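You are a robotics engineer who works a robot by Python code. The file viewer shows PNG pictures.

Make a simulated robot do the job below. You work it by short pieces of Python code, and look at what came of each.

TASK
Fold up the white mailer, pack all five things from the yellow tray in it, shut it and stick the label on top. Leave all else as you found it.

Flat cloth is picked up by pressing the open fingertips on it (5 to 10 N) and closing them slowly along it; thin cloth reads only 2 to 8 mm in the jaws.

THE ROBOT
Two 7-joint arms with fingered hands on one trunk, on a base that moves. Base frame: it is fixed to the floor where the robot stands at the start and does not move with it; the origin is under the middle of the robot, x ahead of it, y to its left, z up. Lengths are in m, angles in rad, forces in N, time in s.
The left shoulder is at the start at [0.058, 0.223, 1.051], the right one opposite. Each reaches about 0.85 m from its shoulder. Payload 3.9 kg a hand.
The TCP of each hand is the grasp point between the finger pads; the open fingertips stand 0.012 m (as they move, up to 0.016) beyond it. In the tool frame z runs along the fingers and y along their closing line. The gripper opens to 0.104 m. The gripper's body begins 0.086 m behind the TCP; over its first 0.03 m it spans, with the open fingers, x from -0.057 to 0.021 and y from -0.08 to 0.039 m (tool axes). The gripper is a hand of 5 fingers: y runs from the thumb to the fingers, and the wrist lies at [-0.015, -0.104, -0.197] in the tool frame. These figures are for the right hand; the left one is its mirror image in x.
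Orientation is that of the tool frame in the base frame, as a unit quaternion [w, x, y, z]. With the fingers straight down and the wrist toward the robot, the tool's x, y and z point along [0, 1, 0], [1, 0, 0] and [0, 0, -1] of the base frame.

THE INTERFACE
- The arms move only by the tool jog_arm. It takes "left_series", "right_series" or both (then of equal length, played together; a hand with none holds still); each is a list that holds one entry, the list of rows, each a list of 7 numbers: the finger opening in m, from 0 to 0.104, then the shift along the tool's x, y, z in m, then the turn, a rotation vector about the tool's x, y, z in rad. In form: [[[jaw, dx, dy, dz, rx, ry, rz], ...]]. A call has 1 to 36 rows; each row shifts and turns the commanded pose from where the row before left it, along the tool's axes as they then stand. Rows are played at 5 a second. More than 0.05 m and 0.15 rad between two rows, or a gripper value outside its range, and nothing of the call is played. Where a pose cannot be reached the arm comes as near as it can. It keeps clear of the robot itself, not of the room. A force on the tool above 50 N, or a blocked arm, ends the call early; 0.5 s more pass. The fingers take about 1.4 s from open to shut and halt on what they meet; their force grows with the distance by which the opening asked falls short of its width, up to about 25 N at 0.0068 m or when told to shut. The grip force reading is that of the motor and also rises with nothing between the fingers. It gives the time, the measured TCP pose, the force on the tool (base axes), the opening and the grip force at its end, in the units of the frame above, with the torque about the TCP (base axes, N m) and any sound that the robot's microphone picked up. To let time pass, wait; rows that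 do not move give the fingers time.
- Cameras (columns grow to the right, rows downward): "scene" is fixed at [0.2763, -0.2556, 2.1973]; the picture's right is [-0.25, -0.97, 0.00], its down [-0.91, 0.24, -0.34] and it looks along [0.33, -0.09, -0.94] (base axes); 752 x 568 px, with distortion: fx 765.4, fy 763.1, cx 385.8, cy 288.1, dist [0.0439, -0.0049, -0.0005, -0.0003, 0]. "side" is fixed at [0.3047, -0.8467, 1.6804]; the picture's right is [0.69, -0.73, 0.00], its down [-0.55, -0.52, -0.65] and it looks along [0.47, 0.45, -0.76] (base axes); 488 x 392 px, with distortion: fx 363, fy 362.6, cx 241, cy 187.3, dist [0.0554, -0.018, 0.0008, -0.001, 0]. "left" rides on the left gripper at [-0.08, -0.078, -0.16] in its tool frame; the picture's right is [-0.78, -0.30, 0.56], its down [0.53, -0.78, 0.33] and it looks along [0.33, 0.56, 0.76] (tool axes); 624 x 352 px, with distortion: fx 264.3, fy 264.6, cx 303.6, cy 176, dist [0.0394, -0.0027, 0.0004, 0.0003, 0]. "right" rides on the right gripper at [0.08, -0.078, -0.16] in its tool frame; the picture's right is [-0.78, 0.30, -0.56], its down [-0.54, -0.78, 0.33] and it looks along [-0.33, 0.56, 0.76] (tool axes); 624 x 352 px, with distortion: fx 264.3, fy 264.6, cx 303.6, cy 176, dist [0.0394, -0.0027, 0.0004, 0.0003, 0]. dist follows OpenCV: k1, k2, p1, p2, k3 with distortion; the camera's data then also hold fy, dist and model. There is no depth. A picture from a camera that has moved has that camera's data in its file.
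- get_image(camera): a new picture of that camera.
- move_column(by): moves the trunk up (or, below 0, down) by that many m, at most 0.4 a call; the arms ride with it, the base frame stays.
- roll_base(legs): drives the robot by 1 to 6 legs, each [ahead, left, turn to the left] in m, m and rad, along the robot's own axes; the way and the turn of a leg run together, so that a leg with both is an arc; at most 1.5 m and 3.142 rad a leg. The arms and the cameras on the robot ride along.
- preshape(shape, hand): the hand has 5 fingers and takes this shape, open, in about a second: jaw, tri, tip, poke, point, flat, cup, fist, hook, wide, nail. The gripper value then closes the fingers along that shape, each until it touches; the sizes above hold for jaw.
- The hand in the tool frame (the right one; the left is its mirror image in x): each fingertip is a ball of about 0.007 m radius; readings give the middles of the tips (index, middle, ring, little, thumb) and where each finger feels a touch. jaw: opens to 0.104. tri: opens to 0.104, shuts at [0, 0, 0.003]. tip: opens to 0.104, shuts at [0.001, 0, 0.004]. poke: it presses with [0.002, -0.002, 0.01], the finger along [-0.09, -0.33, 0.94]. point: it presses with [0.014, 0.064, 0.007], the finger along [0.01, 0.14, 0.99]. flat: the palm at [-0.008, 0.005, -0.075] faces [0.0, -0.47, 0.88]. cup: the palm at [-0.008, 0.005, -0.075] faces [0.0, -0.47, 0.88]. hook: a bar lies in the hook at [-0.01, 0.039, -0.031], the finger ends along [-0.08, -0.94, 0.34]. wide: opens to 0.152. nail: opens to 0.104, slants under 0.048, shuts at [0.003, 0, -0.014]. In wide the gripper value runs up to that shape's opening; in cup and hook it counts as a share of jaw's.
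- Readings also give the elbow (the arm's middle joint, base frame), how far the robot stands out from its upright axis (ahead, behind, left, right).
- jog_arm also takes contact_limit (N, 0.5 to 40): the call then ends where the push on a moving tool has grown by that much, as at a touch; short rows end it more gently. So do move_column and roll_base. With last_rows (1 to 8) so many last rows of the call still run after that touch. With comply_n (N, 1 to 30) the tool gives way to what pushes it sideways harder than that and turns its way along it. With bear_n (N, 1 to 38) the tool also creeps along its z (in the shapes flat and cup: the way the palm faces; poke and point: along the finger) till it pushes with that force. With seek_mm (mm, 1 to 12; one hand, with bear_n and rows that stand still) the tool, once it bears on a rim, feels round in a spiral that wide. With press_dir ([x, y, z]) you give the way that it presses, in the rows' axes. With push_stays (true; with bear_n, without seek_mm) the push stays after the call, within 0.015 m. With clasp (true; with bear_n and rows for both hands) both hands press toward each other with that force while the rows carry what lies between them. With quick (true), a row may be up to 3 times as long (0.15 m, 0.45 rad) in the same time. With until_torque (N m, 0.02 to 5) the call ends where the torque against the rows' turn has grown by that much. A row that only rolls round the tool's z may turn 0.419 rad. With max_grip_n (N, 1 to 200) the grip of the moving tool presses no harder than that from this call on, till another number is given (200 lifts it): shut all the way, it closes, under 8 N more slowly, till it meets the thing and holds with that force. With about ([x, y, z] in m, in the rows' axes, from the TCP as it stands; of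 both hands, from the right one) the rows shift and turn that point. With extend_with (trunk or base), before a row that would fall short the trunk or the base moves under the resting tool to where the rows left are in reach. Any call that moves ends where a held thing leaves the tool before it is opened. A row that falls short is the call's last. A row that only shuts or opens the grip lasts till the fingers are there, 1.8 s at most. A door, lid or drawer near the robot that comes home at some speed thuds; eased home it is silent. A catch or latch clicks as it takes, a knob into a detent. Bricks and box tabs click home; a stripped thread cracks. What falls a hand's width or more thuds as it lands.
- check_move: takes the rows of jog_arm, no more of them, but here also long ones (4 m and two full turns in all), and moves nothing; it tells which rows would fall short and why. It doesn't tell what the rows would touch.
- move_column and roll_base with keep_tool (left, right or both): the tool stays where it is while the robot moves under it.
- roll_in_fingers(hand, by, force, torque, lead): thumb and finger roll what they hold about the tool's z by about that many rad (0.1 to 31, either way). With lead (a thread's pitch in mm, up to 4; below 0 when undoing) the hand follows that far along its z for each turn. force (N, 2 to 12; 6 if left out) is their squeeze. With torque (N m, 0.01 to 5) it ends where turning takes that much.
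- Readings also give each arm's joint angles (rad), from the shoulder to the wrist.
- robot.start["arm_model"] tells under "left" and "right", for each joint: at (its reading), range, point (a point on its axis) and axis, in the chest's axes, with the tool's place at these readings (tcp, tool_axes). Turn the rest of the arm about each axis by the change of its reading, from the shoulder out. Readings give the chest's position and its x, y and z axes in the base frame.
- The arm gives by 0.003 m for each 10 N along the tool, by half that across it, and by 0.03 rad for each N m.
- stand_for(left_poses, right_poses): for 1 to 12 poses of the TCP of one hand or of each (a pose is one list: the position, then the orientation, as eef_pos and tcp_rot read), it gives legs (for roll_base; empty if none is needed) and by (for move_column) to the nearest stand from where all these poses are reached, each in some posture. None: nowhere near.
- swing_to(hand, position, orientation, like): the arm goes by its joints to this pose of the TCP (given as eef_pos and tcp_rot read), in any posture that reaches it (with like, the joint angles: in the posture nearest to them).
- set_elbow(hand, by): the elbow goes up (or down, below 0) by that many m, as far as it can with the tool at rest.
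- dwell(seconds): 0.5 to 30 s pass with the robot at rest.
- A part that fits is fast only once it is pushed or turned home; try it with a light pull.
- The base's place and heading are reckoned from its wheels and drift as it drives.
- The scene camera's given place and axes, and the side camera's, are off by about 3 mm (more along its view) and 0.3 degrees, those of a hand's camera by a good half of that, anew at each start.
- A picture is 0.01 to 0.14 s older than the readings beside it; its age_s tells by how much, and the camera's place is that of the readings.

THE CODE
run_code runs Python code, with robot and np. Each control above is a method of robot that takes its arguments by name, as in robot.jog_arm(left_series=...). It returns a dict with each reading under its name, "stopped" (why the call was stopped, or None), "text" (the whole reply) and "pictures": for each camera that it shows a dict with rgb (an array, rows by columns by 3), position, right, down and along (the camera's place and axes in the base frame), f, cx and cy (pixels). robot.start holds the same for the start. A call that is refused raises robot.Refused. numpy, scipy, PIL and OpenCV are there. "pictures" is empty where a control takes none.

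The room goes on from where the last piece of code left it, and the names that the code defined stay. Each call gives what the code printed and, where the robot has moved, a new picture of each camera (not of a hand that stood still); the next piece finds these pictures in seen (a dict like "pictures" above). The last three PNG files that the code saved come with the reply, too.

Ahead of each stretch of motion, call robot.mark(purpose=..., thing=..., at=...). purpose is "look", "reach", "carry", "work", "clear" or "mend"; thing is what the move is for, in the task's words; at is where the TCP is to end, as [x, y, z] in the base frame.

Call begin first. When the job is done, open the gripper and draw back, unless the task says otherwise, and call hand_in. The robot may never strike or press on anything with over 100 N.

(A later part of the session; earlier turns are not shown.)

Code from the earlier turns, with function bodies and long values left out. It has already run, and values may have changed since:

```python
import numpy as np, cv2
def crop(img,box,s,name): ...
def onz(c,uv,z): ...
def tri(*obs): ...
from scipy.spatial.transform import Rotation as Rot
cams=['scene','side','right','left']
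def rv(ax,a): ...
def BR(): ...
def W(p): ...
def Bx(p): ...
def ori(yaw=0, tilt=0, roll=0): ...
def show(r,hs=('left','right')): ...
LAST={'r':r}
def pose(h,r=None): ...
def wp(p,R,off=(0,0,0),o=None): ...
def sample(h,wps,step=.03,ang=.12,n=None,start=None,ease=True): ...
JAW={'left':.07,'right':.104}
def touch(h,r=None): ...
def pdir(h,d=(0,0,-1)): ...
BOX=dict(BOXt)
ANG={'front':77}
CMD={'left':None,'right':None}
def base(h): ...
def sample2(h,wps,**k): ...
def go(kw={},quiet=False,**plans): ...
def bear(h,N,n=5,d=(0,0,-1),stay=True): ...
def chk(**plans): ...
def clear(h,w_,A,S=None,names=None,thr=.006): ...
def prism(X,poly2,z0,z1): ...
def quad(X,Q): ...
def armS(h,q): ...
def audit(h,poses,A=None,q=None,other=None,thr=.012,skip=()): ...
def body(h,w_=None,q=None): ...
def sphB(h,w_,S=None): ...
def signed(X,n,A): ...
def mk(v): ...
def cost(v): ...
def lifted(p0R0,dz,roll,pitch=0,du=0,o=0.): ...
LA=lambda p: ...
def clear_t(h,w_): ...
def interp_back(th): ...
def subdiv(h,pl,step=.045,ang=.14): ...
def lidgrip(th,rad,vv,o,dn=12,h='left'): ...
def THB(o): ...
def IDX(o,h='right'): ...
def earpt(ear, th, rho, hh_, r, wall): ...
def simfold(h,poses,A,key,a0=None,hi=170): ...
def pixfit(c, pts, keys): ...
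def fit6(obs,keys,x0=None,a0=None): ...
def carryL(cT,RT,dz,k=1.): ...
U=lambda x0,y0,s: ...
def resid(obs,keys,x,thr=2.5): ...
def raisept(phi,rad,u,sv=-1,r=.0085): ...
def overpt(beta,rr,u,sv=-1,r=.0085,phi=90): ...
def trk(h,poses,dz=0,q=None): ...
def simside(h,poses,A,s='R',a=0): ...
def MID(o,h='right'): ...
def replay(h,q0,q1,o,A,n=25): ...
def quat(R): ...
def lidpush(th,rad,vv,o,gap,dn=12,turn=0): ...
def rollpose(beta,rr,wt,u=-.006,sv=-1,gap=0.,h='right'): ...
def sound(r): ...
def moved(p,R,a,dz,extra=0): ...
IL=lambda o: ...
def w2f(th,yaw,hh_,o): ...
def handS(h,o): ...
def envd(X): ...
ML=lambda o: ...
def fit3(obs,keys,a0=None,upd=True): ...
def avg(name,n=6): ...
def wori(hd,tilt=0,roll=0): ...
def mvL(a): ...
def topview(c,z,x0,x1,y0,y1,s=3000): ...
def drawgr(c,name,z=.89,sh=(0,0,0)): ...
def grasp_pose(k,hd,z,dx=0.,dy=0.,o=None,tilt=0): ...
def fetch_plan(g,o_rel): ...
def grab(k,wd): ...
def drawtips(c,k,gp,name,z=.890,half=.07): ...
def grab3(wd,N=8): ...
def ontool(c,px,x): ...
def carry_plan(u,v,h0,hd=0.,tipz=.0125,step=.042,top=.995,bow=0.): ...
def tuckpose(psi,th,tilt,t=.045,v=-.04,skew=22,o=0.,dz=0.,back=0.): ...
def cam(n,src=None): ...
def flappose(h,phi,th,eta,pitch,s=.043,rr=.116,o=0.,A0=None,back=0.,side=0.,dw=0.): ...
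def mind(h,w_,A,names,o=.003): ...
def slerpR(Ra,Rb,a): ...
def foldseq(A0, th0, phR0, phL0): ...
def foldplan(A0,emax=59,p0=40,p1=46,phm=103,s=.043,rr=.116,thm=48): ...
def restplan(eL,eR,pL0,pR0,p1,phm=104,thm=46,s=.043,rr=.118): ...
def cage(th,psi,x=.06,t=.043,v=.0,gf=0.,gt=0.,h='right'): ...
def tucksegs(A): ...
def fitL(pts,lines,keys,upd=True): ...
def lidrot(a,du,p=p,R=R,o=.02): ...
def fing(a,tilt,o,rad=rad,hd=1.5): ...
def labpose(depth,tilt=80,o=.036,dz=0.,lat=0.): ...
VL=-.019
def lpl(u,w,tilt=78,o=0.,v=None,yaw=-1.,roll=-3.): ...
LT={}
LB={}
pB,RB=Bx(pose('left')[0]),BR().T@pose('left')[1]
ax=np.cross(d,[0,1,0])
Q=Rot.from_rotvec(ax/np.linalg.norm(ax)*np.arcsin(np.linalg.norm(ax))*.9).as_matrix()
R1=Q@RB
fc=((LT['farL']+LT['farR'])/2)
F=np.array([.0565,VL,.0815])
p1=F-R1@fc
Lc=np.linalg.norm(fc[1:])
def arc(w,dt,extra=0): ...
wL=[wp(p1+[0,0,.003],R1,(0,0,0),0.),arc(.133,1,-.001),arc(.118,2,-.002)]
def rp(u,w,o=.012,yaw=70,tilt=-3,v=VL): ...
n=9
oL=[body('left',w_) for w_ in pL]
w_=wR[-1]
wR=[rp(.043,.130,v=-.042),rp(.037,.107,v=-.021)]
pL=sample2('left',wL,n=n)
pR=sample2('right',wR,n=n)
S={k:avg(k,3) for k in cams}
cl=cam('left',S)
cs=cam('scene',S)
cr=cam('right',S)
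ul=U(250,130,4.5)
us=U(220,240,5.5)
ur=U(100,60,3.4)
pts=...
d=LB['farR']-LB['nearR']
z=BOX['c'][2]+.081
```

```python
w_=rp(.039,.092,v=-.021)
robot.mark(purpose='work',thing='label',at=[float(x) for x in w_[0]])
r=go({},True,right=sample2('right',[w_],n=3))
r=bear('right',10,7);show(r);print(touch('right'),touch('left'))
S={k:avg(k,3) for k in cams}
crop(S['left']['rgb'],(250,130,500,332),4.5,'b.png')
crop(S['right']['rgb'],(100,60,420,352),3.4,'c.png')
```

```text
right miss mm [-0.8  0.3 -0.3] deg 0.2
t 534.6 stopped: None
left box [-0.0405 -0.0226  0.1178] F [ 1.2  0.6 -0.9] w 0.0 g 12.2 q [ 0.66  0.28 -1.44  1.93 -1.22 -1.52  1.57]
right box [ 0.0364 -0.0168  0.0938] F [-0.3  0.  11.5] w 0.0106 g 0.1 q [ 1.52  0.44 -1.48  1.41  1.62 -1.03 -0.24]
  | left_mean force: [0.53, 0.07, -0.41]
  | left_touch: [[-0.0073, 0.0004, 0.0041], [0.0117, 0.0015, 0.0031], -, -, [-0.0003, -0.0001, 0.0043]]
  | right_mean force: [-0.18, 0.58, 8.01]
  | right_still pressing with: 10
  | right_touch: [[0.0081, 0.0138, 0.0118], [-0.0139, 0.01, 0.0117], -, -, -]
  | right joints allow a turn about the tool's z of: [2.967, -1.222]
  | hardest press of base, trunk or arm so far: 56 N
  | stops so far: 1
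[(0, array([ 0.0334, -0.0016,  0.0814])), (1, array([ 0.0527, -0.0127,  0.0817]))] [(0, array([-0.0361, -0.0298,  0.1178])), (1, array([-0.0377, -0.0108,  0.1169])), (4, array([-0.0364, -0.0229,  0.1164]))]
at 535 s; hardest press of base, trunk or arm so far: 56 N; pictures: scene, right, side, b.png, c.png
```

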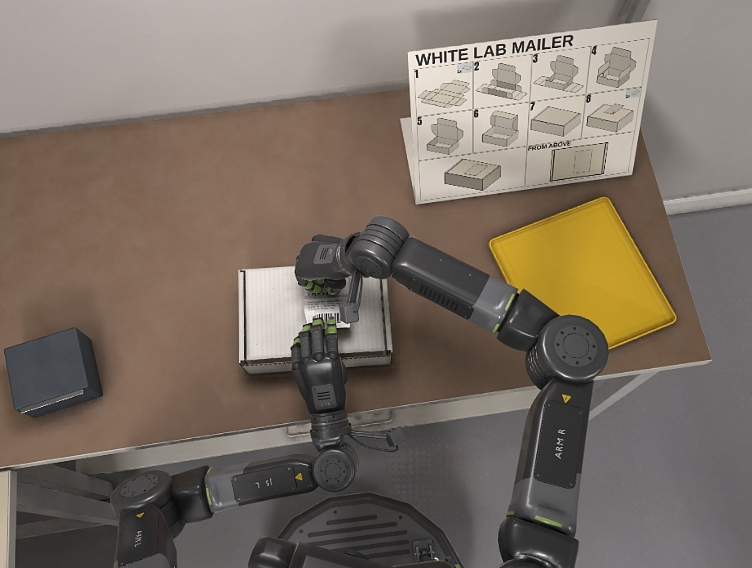

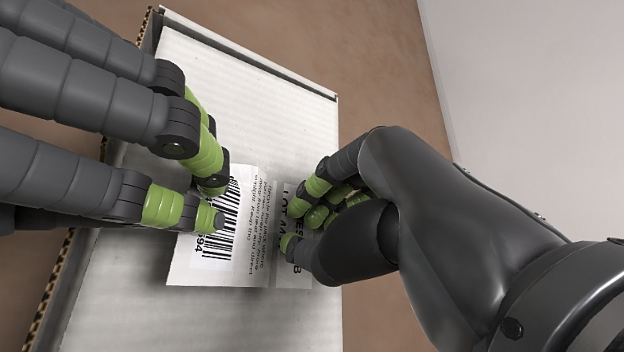

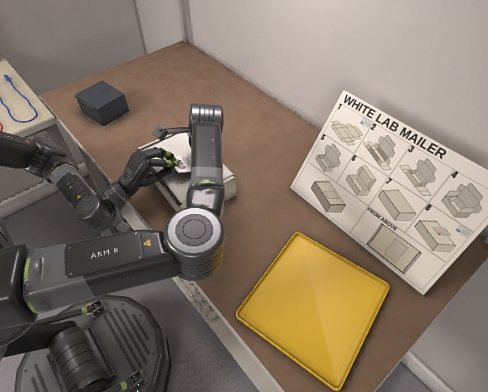

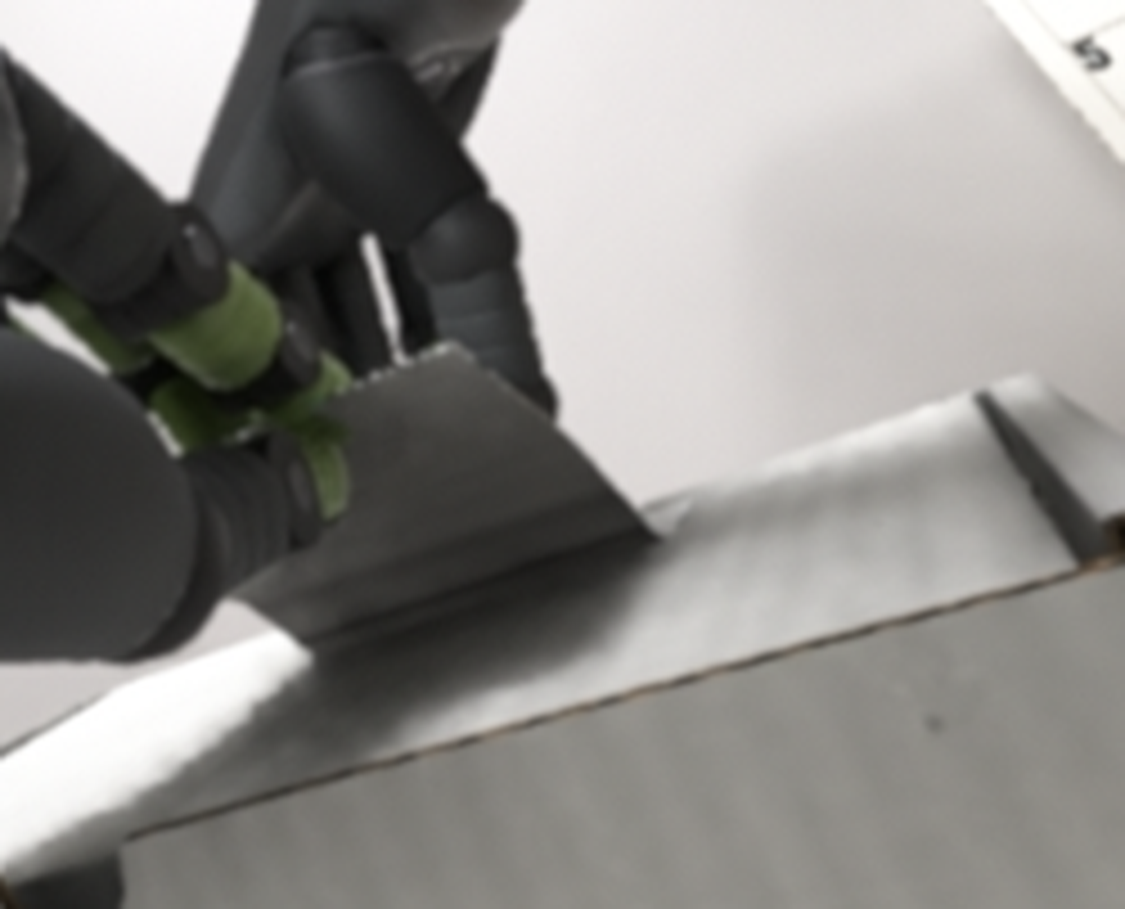

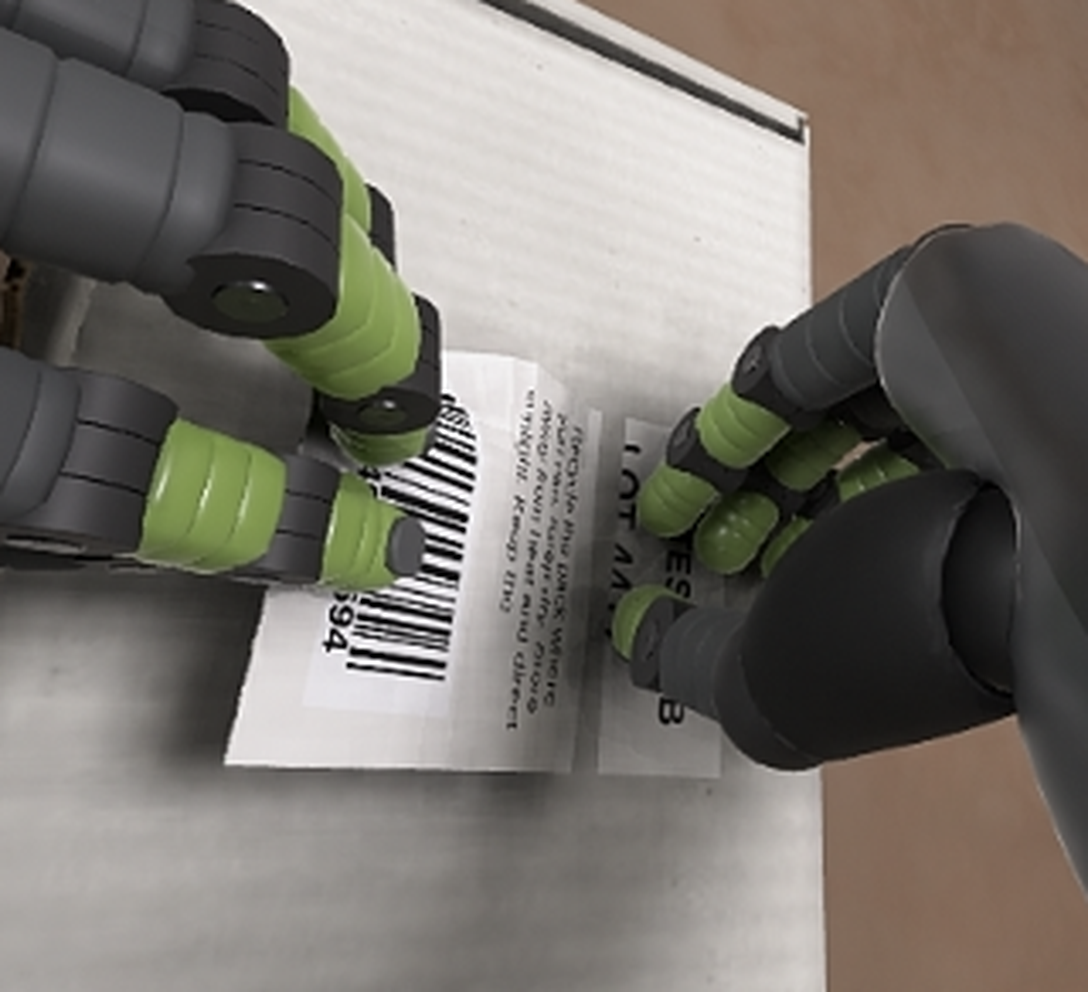

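```python
p,R=base('left');e=BR()
Rend=BR()@ori(0,70,0)
wl=[(p+e@[-.012,0,.001],R,.016),(p+e@[-.036,0,.003],R,.022),(W([-.125,.06,.15]),Rend,.05)]
pL=[(p,R,.012)]+sample('left',wl,start=(p,R,.012),step=.014)
print(len(pL))
audit('left',pL,ANG,other=body('right'),thr=.02)
if chk(left=pL):
    robot.mark(purpose='clear',thing='label',at=[float(x) for x in pL[-1][0]])
    r=go({},left=pL);print(touch('right'))
    S={k:avg(k,3) for k in cams}
    crop(S['scene']['rgb'],(220,240,420,400),5.5,'a.png')
    crop(S['left']['rgb'],(300,130,560,352),4.2,'b.png')
    crop(S['right']['rgb'],(100,60,420,352),3.4,'c.png')
```

```text
14
left ik err 0.000 margin 0.12 elbow z -0.01..0.03 {'front': '8mm row0 thumb3', 'lid': '11mm row0 thumb2', 'tuck': '11mm row0 thumb2'}
every row is in reach
left miss mm [-0.9  0.3 -1.8] deg 0.3
t 539.4 stopped: None
left box [-0.1259  0.0603  0.1482] F [-0.   0.2 -0.2] w 0.0486 g 0.0 q [ 0.6   0.62 -1.51  2.4  -1.24 -1.54  1.37]
right box [ 0.0365 -0.0163  0.0946] F [-0.4  1.4 10.8] w 0.011 g 0.0 q [ 1.51  0.44 -1.48  1.41  1.62 -1.03 -0.24]
  | right_still pressing with: 10
  | right_touch: [[0.007, 0.014, 0.0116], -, -, -, -]
  | left joints allow a turn about the tool's z of: [0.524, -1.571]
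  | hardest press of base, trunk or arm so far: 56 N
  | stops so far: 1
[(0, array([ 0.0346, -0.0012,  0.0824]))]
at 539 s; hardest press of base, trunk or arm so far: 56 N; pictures: scene, left, side, a.png, b.png, c.png
```

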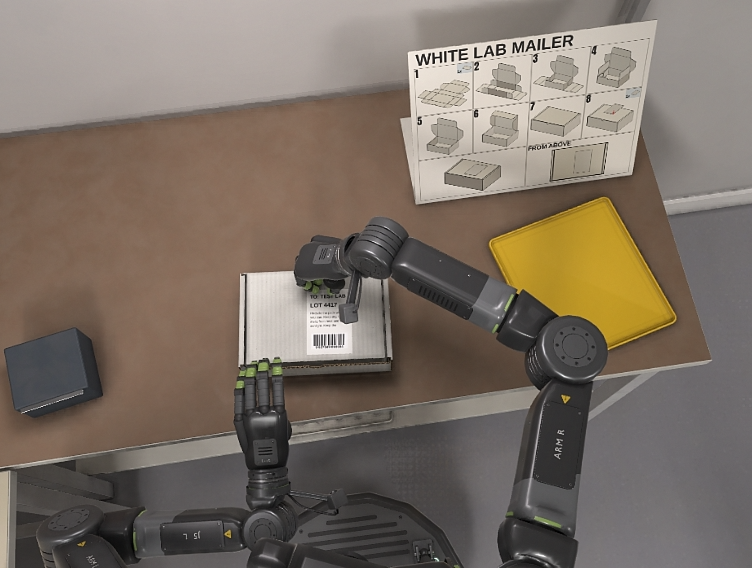

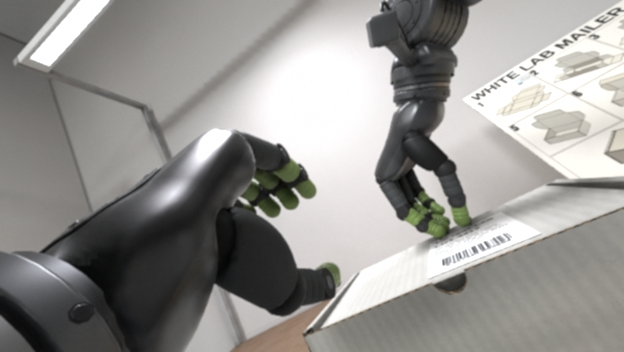

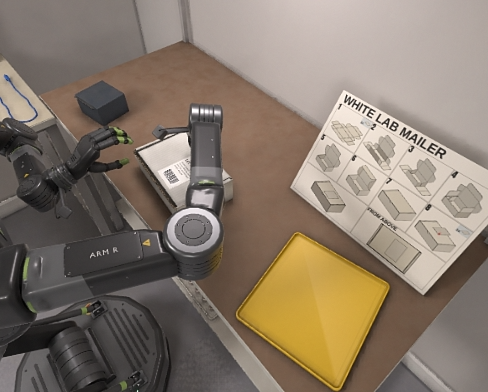

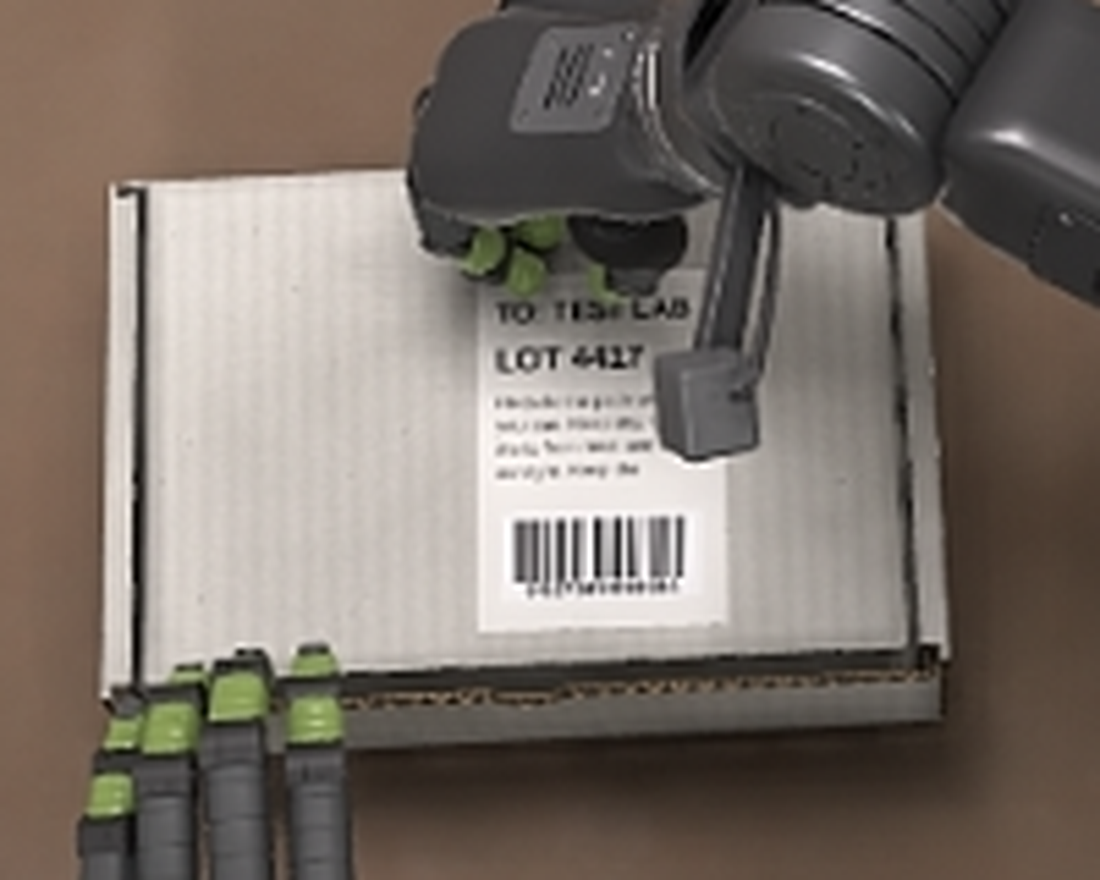

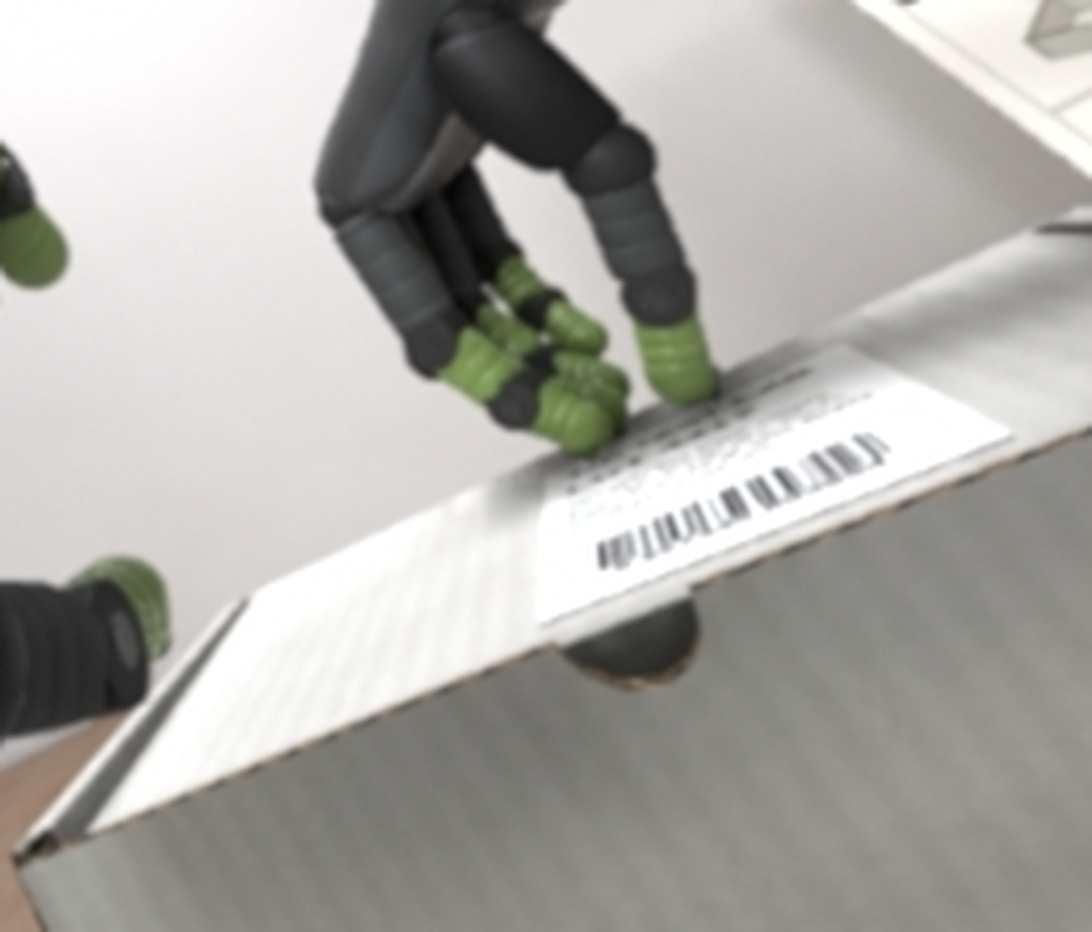

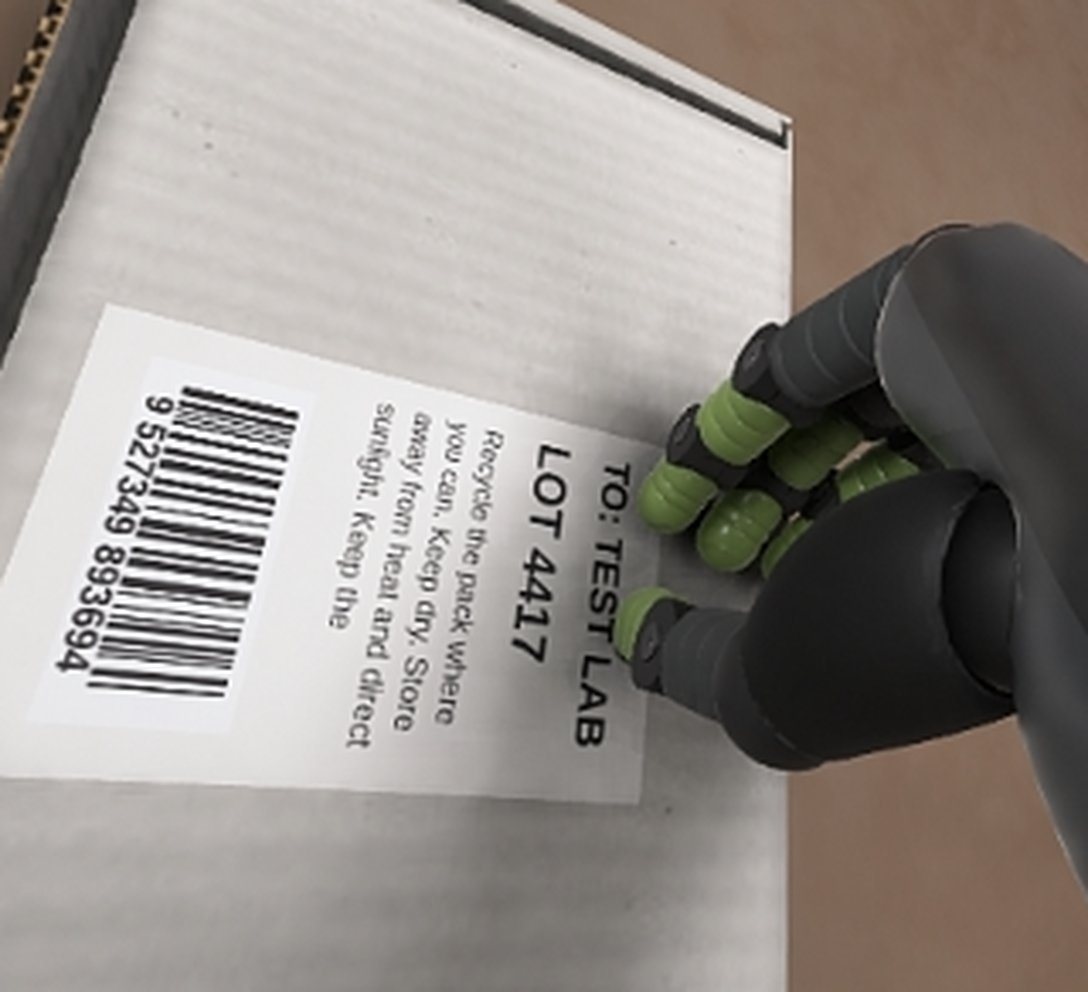

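```python
cl=cam('left',S);cs=cam('scene',S);cr=cam('right',S)
us=U(220,240,5.5);ur=U(100,60,3.4);ul=U(300,130,4.2)
obs=[(cs,'outL',(.083,.204,0),us(109,184)),(cs,'outL',(-.083,.204,0),us(103,698)),(cs,'outR',(-.083,-.204,0),us(951,659))]
fit3(obs,[])
for k,o in {'nearL':[(cs,us(478,632)),(cr,ur(107,303)),(cl,ul(537,625))],'nearR':[(cs,us(729,623)),(cl,ul(1015,433))],'farR':[(cr,ur(640,803)),(cl,ul(843,345))]}.items():
    X,e=tri(*o);print(k,np.round(Bx(X),4),np.round(np.array(e)*1e3,1))
z=BOX['c'][2]
print('scene nearL',np.round(Bx(onz(cs,us(478,632),z+.079)),4),'nearR',np.round(Bx(onz(cs,us(729,623),z+.079)),4),'lid front',np.round(Bx(onz(cs,us(600,660),z+.078)),4))
print('right farR',np.round(Bx(onz(cr,ur(640,803),z+.081)),4),'farL',np.round(Bx(onz(cr,ur(662,444),z+.081)),4),'nearL',np.round(Bx(onz(cr,ur(107,303),z+.079)),4),'back',np.round(Bx(onz(cr,ur(790,900),z+.082)),4))
print(LAST['r']['text'])
```

```text
shift [-0.0095 -0.0005  0.    ] yaw -11.7 {} res med 0.27 max 0.6
nearL [-0.0675  0.0162  0.08  ] [1.7 2.1 0.5]
nearR [-0.0688 -0.0608  0.0796] [0.6 0.6]
farR [ 0.0452 -0.0605  0.0823] [1.6 1.6]
scene nearL [-0.0678  0.0146  0.079 ] nearR [-0.0687 -0.0614  0.079 ] lid front [-0.0781 -0.022   0.078 ]
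right farR [ 0.0461 -0.059   0.081 ] farL [0.0457 0.0181 0.081 ] nearL [-0.0671  0.0188  0.079 ] back [ 0.0841 -0.0766  0.082 ]
clock: 539.4
left_eef_pos: [0.5926, -0.1697, 1.0281]
left_tcp_rot: [0.44, 0.632, 0.523, 0.365]
left_contact_force: [0.0, 0.2, -0.2]
left_wrist_torque: [0.02, 0.01, -0.01]
left_gripper_width: 0.0486
left_gripper_force: 0.0
left_shape: jaw
left_fingertips: [[-0.0057, 0.0312, 0.0034], [0.0112, 0.0315, 0.004], [0.0286, 0.0317, -0.0002], [0.0421, 0.0343, -0.0117], [-0.0006, -0.0323, 0.0033]]
left_joint angles: [0.6, 0.616, -1.51, 2.4, -1.243, -1.541, 1.367]
left_elbow: [0.4305, 0.1841, 0.9526]
right_eef_pos: [0.7381, -0.275, 0.9745]
right_tcp_rot: [-0.008, 0.266, 0.964, -0.02]
right_contact_force: [-0.1, 1.4, 10.8]
right_still pressing with: 10
right_wrist_torque: [0.19, -0.02, 0.01]
right_gripper_width: 0.011
right_gripper_force: 0.0
right_shape: jaw
right_fingertips: [[0.0054, 0.0136, 0.0042], [-0.0105, 0.013, 0.0036], [-0.0281, 0.0141, 0.0009], [-0.0422, 0.0162, -0.0119], [-0.0004, -0.0142, 0.0029]]
right_touch: [[0.007, 0.014, 0.0116], -, -, -, -]
right_joint angles: [1.513, 0.443, -1.477, 1.408, 1.623, -1.026, -0.243]
right_elbow: [0.482, -0.5753, 1.1626]
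left joints allow a turn about the tool's z of: [0.524, -1.571]
trunk travel left (down, up): [-0.303, 0.088]
robot x, y, heading: [0.2104, -0.1907, -0.136]
stands out: [0.603, 0.366, 0.46, 0.415]
chest position: [0.1883, -0.1851, 1.1887]
chest axes: [[0.9906, -0.1334, -0.0292], [0.1334, 0.9911, -0.0005], [0.029, -0.0034, 0.9996]]
hardest press of base, trunk or arm so far: 56 N
stops so far: 1
at 539 s; hardest press of base, trunk or arm so far: 56 N; pictures: none, as the robot has not moved
```

```python
def rq(u,w,o=.03,yaw=82,tilt=1.,v=-.0215): return wp([u,v,w],ori(yaw,tilt),(-.001,0,.003),o)
CMD['right']=None
p,R=pose('right')
pR=sample2('right',[(p+[0,0,.010],R,.014),rq(.005,.100),rq(-.011,.091)],step=.016)
print(len(pR))
audit('right',pR,ANG,other=body('left'),thr=.02)
if chk(right=pR):
    robot.mark(purpose='work',thing='label',at=[float(x) for x in pR[-1][0]])
    r=go({},right=pR);print(touch('right'))
    S0={k:avg(k,4) for k in ('scene','left','right')}
    crop(S0['scene']['rgb'],(220,240,420,400),5.5,'a.png')
    crop(S0['left']['rgb'],(300,130,560,352),4.2,'b.png')
```

```text
7
right ik err 0.000 margin 0.81 elbow z 0.22..0.27 {'back': '13mm row0 r0', 'lid': '4mm row6 m0'}
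every row is in reach
right miss mm [ 0.  -2.8 -3.2] deg 0.8
t 541.2 stopped: None
left box [-0.1164  0.0589  0.1492] F [-1.4  0.  -0.2] w 0.0486 g 0.0 q [ 0.6   0.62 -1.51  2.4  -1.24 -1.54  1.37]
right box [-0.012  -0.0242  0.0908] F [ 0.7 -0.5  3.6] w 0.0296 g 0.1 q [ 1.45  0.56 -1.43  1.63  1.66 -1.02 -0.35]
  | right_touch: [-, -, -, -, [0.0024, -0.0268, 0.0118]]
  | right joints allow a turn about the tool's z of: [3.316, -2.443]
  | hardest press of base, trunk or arm so far: 56 N
  | stops so far: 1
[(4, array([-0.018 , -0.0504,  0.0789]))]
at 541 s; hardest press of base, trunk or arm so far: 56 N; pictures: scene, right, side, a.png, b.png
```

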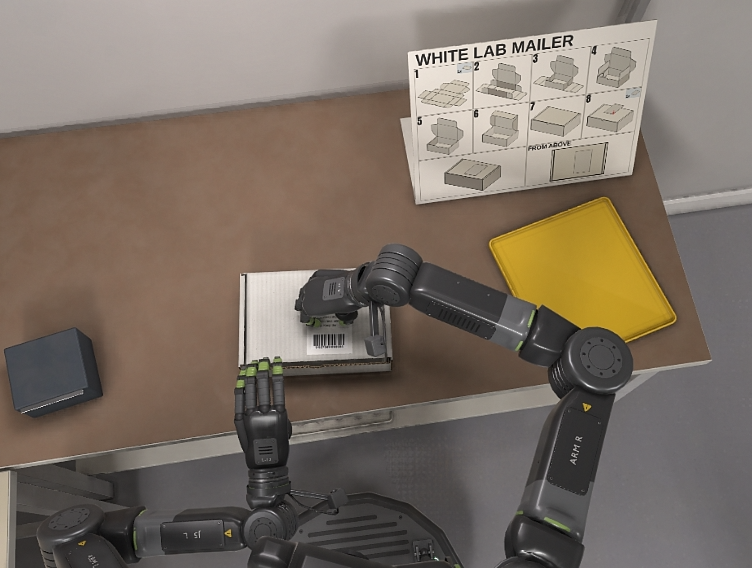

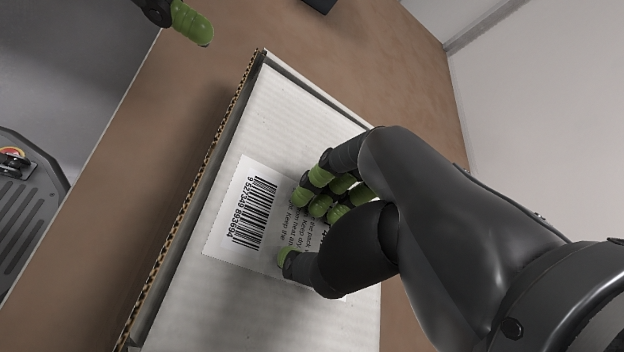

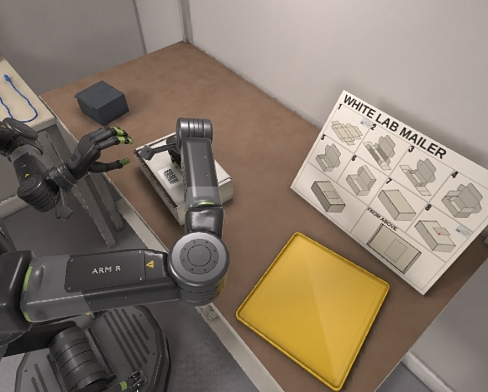

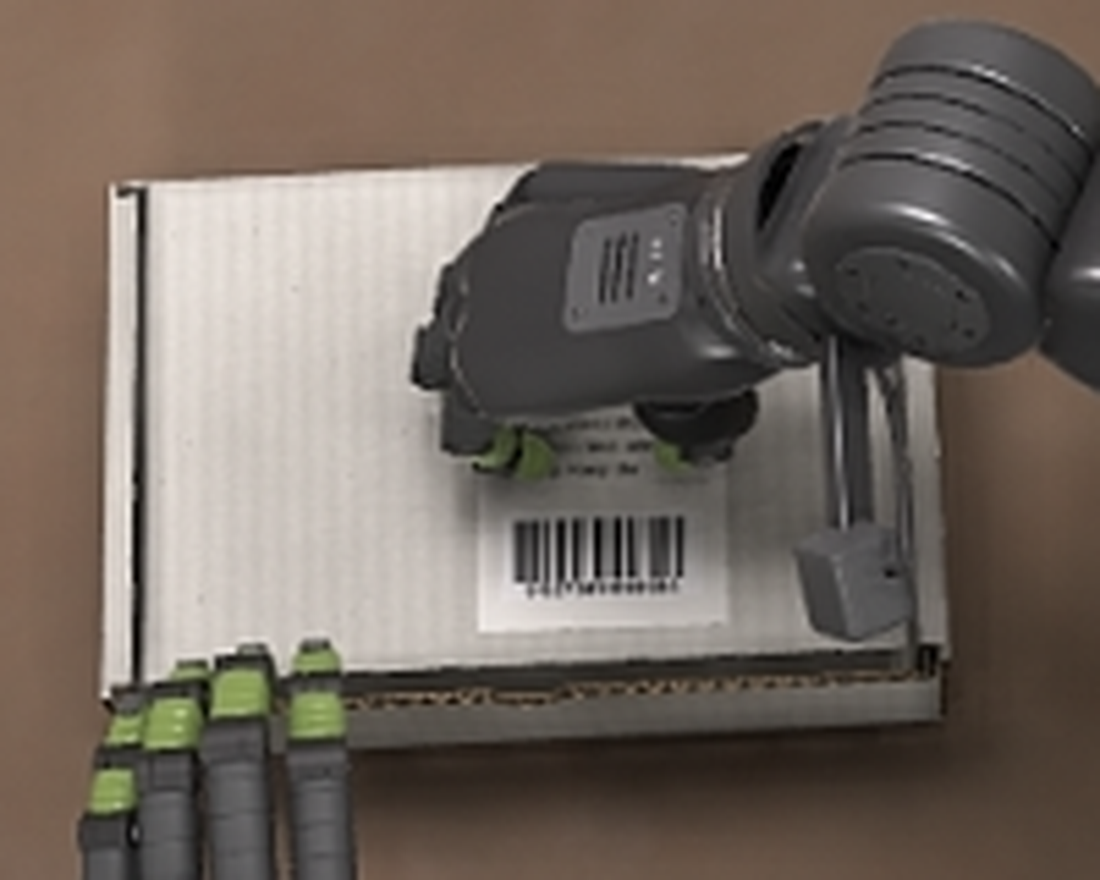

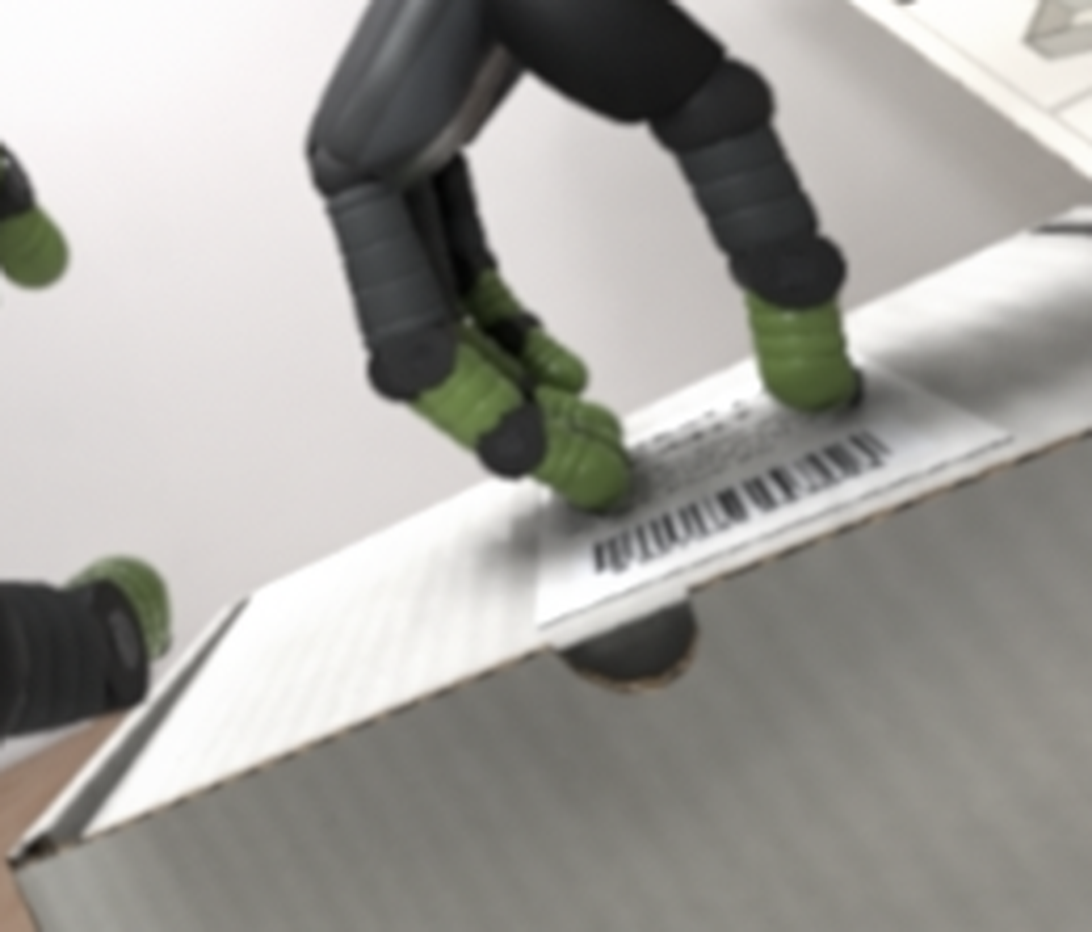

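```python
CMD['right']=None
p,R=pose('right');e=BR()
R2=rv(R[:,0],0)@R
Rt=BR()@ori(82,-.3)
pR=[(p,slerpR(R,Rt,.5) if False else Rt,JAW['right'])]+[(p+e@[.0035*k,0,0],Rt,JAW['right']) for k in (1,2,3)]
r=go(dict(bear_n=2.5,press_dir=pdir('right',(0,0,-1))),right=pR);print(touch('right'))
S1={k:avg(k,4) for k in ('scene','left','right')}
crop(S1['scene']['rgb'],(220,240,420,400),5.5,'a.png')
crop(S1['left']['rgb'],(300,130,560,352),4.2,'b.png')
```

```text
right miss mm [-2.2  0.8  0.5] deg 0.2
t 542.4 stopped: None
left box [-0.1167  0.0589  0.1492] F [ 0.4  0.4 -0.5] w 0.0486 g 0.2 q [ 0.6   0.62 -1.51  2.4  -1.24 -1.54  1.37]
right box [-0.0036 -0.0234  0.0913] F [-1.7 -0.2  3.4] w 0.0298 g 0.0 q [ 1.46  0.54 -1.42  1.59  1.67 -1.04 -0.38]
  | right_touch: [-, [-0.0126, 0.0193, 0.0125], -, -, -]
  | right joints allow a turn about the tool's z of: [3.665, -2.443]
  | hardest press of base, trunk or arm so far: 56 N
  | stops so far: 1
[(1, array([ 0.0115, -0.0061,  0.0787]))]
at 542 s; hardest press of base, trunk or arm so far: 56 N; pictures: scene, right, side, a.png, b.png
```

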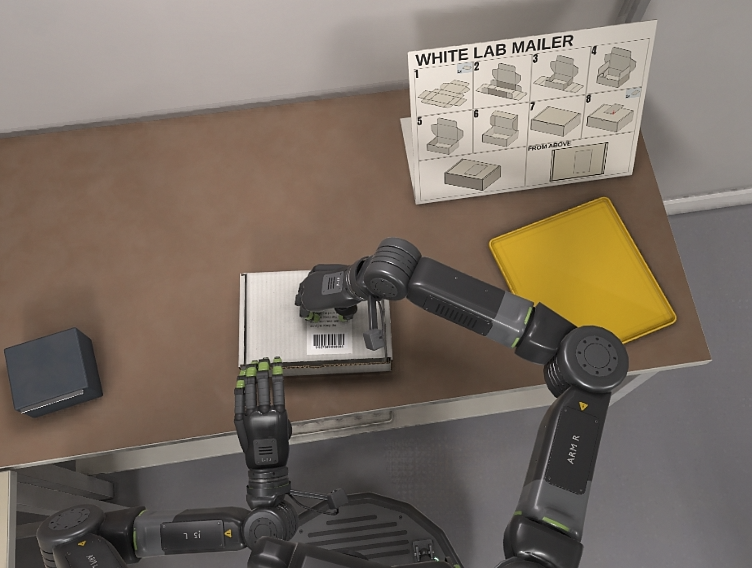

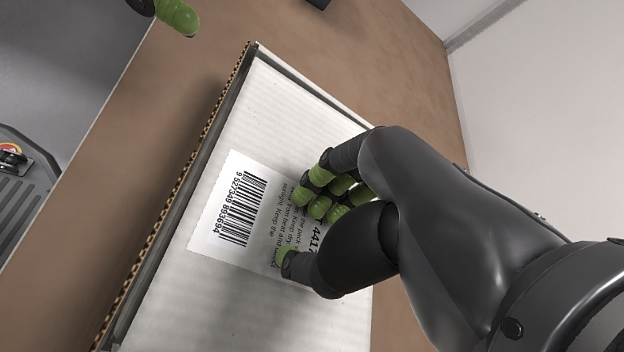

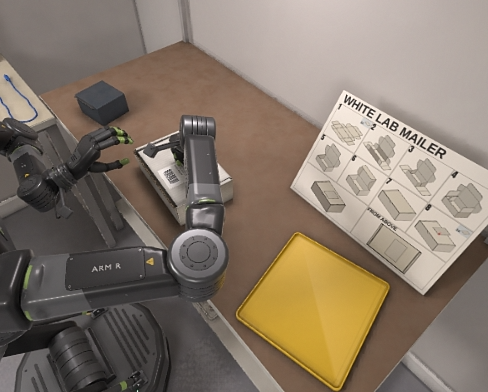

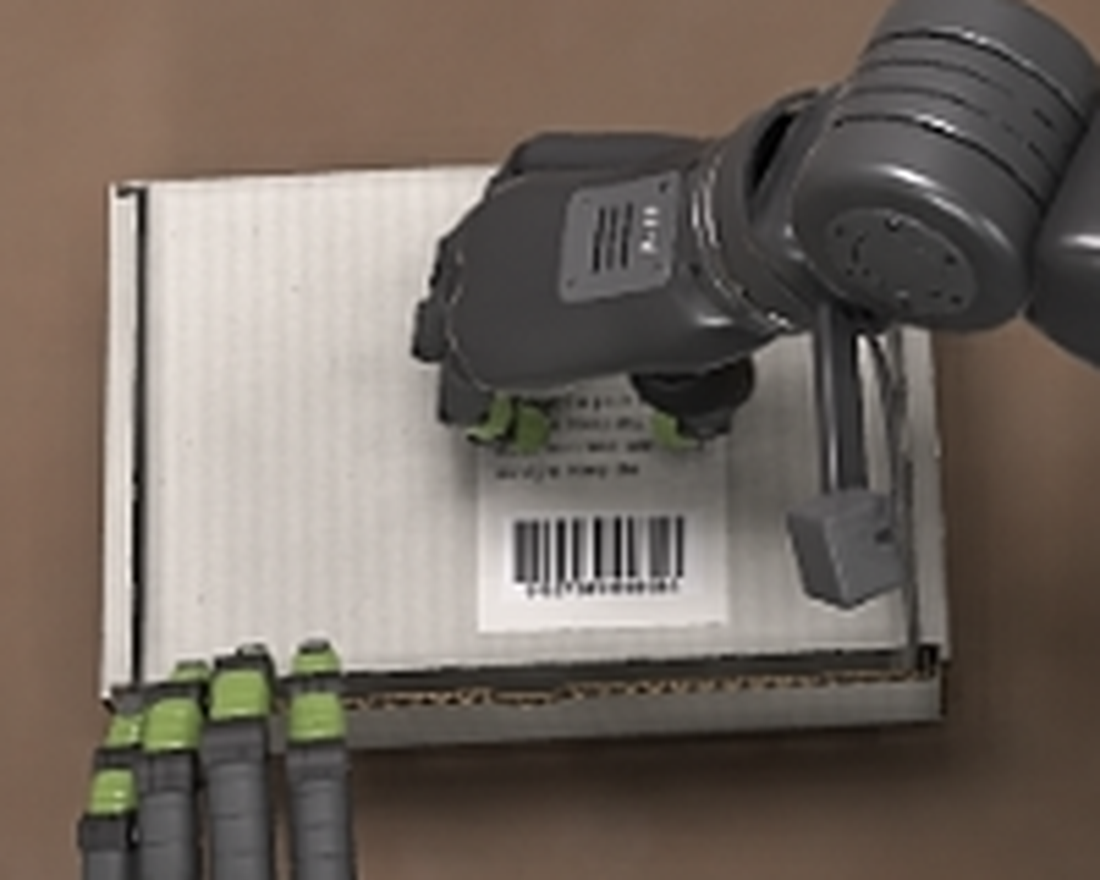

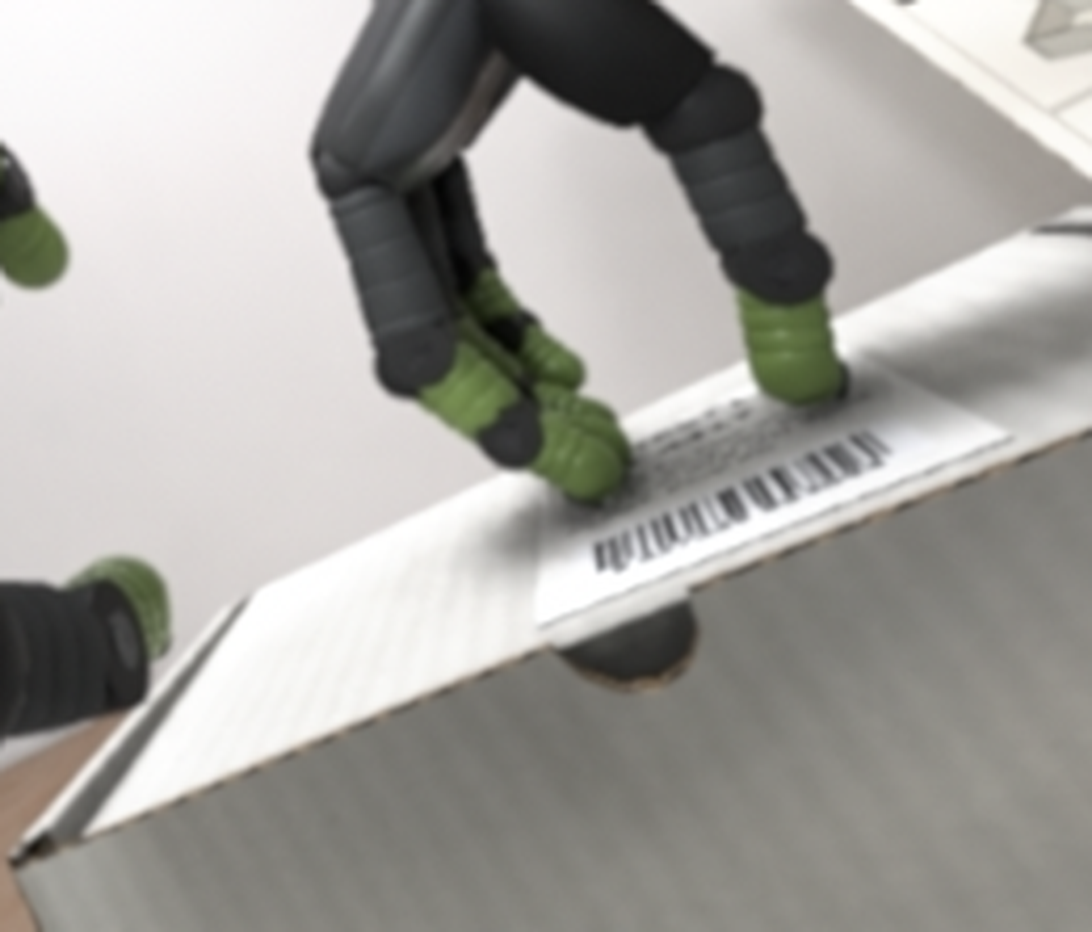

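```python
CMD['right']=None
p,R=pose('right')
pR=sample2('right',[(p+[0,0,.007]+BR()@[-.004,0,0],R,.03),rq(-.040,.097,tilt=.4,v=-.0195),rq(-.054,.089,tilt=.4,v=-.0195)],step=.016)
robot.mark(purpose='work',thing='label',at=[float(x) for x in rq(.028,.09)[0]])
r=go({},True,right=pR);print(touch('right'))
r=bear('right',10,6);show(r,('right',));print(touch('right'))
p,R=pose('right');e=BR()
pR=[(p+e@[d,0,0],R,JAW['right']) for d in (.004,.010,.016)]
r=go(dict(bear_n=10,push_stays=True,press_dir=pdir('right',(0,0,-1))),right=pR);print(touch('right'))
S1={k:avg(k,4) for k in ('scene','left','right')}
crop(S1['scene']['rgb'],(220,240,420,400),5.5,'a.png')
crop(S1['left']['rgb'],(300,130,560,352),4.2,'b.png')
```

```text
right miss mm [ 0.7 -0.5 -0.9] deg 0.5
None
t 545.9 stopped: None
right box [-0.0545 -0.0189  0.0892] F [-1.3 -1.5 10.5] w 0.0305 g 0.0 q [ 1.44  0.6  -1.44  1.8   1.57 -1.   -0.19]
  | left_mean force: [0.12, 0.03, 0.18]
  | right_mean force: [-0.54, -0.61, 8.76]
  | right_still pressing with: 10
  | right_touch: [-, [-0.0129, 0.0191, 0.0121], -, -, [0.0035, -0.0273, 0.0122]]
  | right joints allow a turn about the tool's z of: [2.967, -2.793]
  | hardest press of base, trunk or arm so far: 56 N
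  | stops so far: 1
[(1, array([-0.039 , -0.0018,  0.0772])), (4, array([-0.0619, -0.0453,  0.0769]))]
right miss mm [-1.8  1.5  0.5] deg 0.4
t 547.0 stopped: None
left box [-0.1171  0.059   0.1494] F [1.  0.6 0.2] w 0.0486 g 0.1 q [ 0.6   0.62 -1.51  2.4  -1.24 -1.54  1.37]
right box [-0.0403 -0.0174  0.0897] F [-4.1 -1.   9.1] w 0.0314 g 0.1 q [ 1.44  0.58 -1.42  1.74  1.6  -1.01 -0.25]
  | right_still pressing with: 10
  | right_touch: [[0.0093, 0.0224, 0.0118], [-0.014, 0.0192, 0.0111], -, -, [0.0048, -0.0241, 0.0111]]
  | right joints allow a turn about the tool's z of: [3.142, -2.618]
  | hardest press of base, trunk or arm so far: 56 N
  | stops so far: 1
[(0, array([-0.0463,  0.0063,  0.0781])), (1, array([-0.0237, -0.0002,  0.0788])), (4, array([-0.0485, -0.0404,  0.0784]))]
at 547 s; hardest press of base, trunk or arm so far: 56 N; pictures: scene, right, side, a.png, b.png
```

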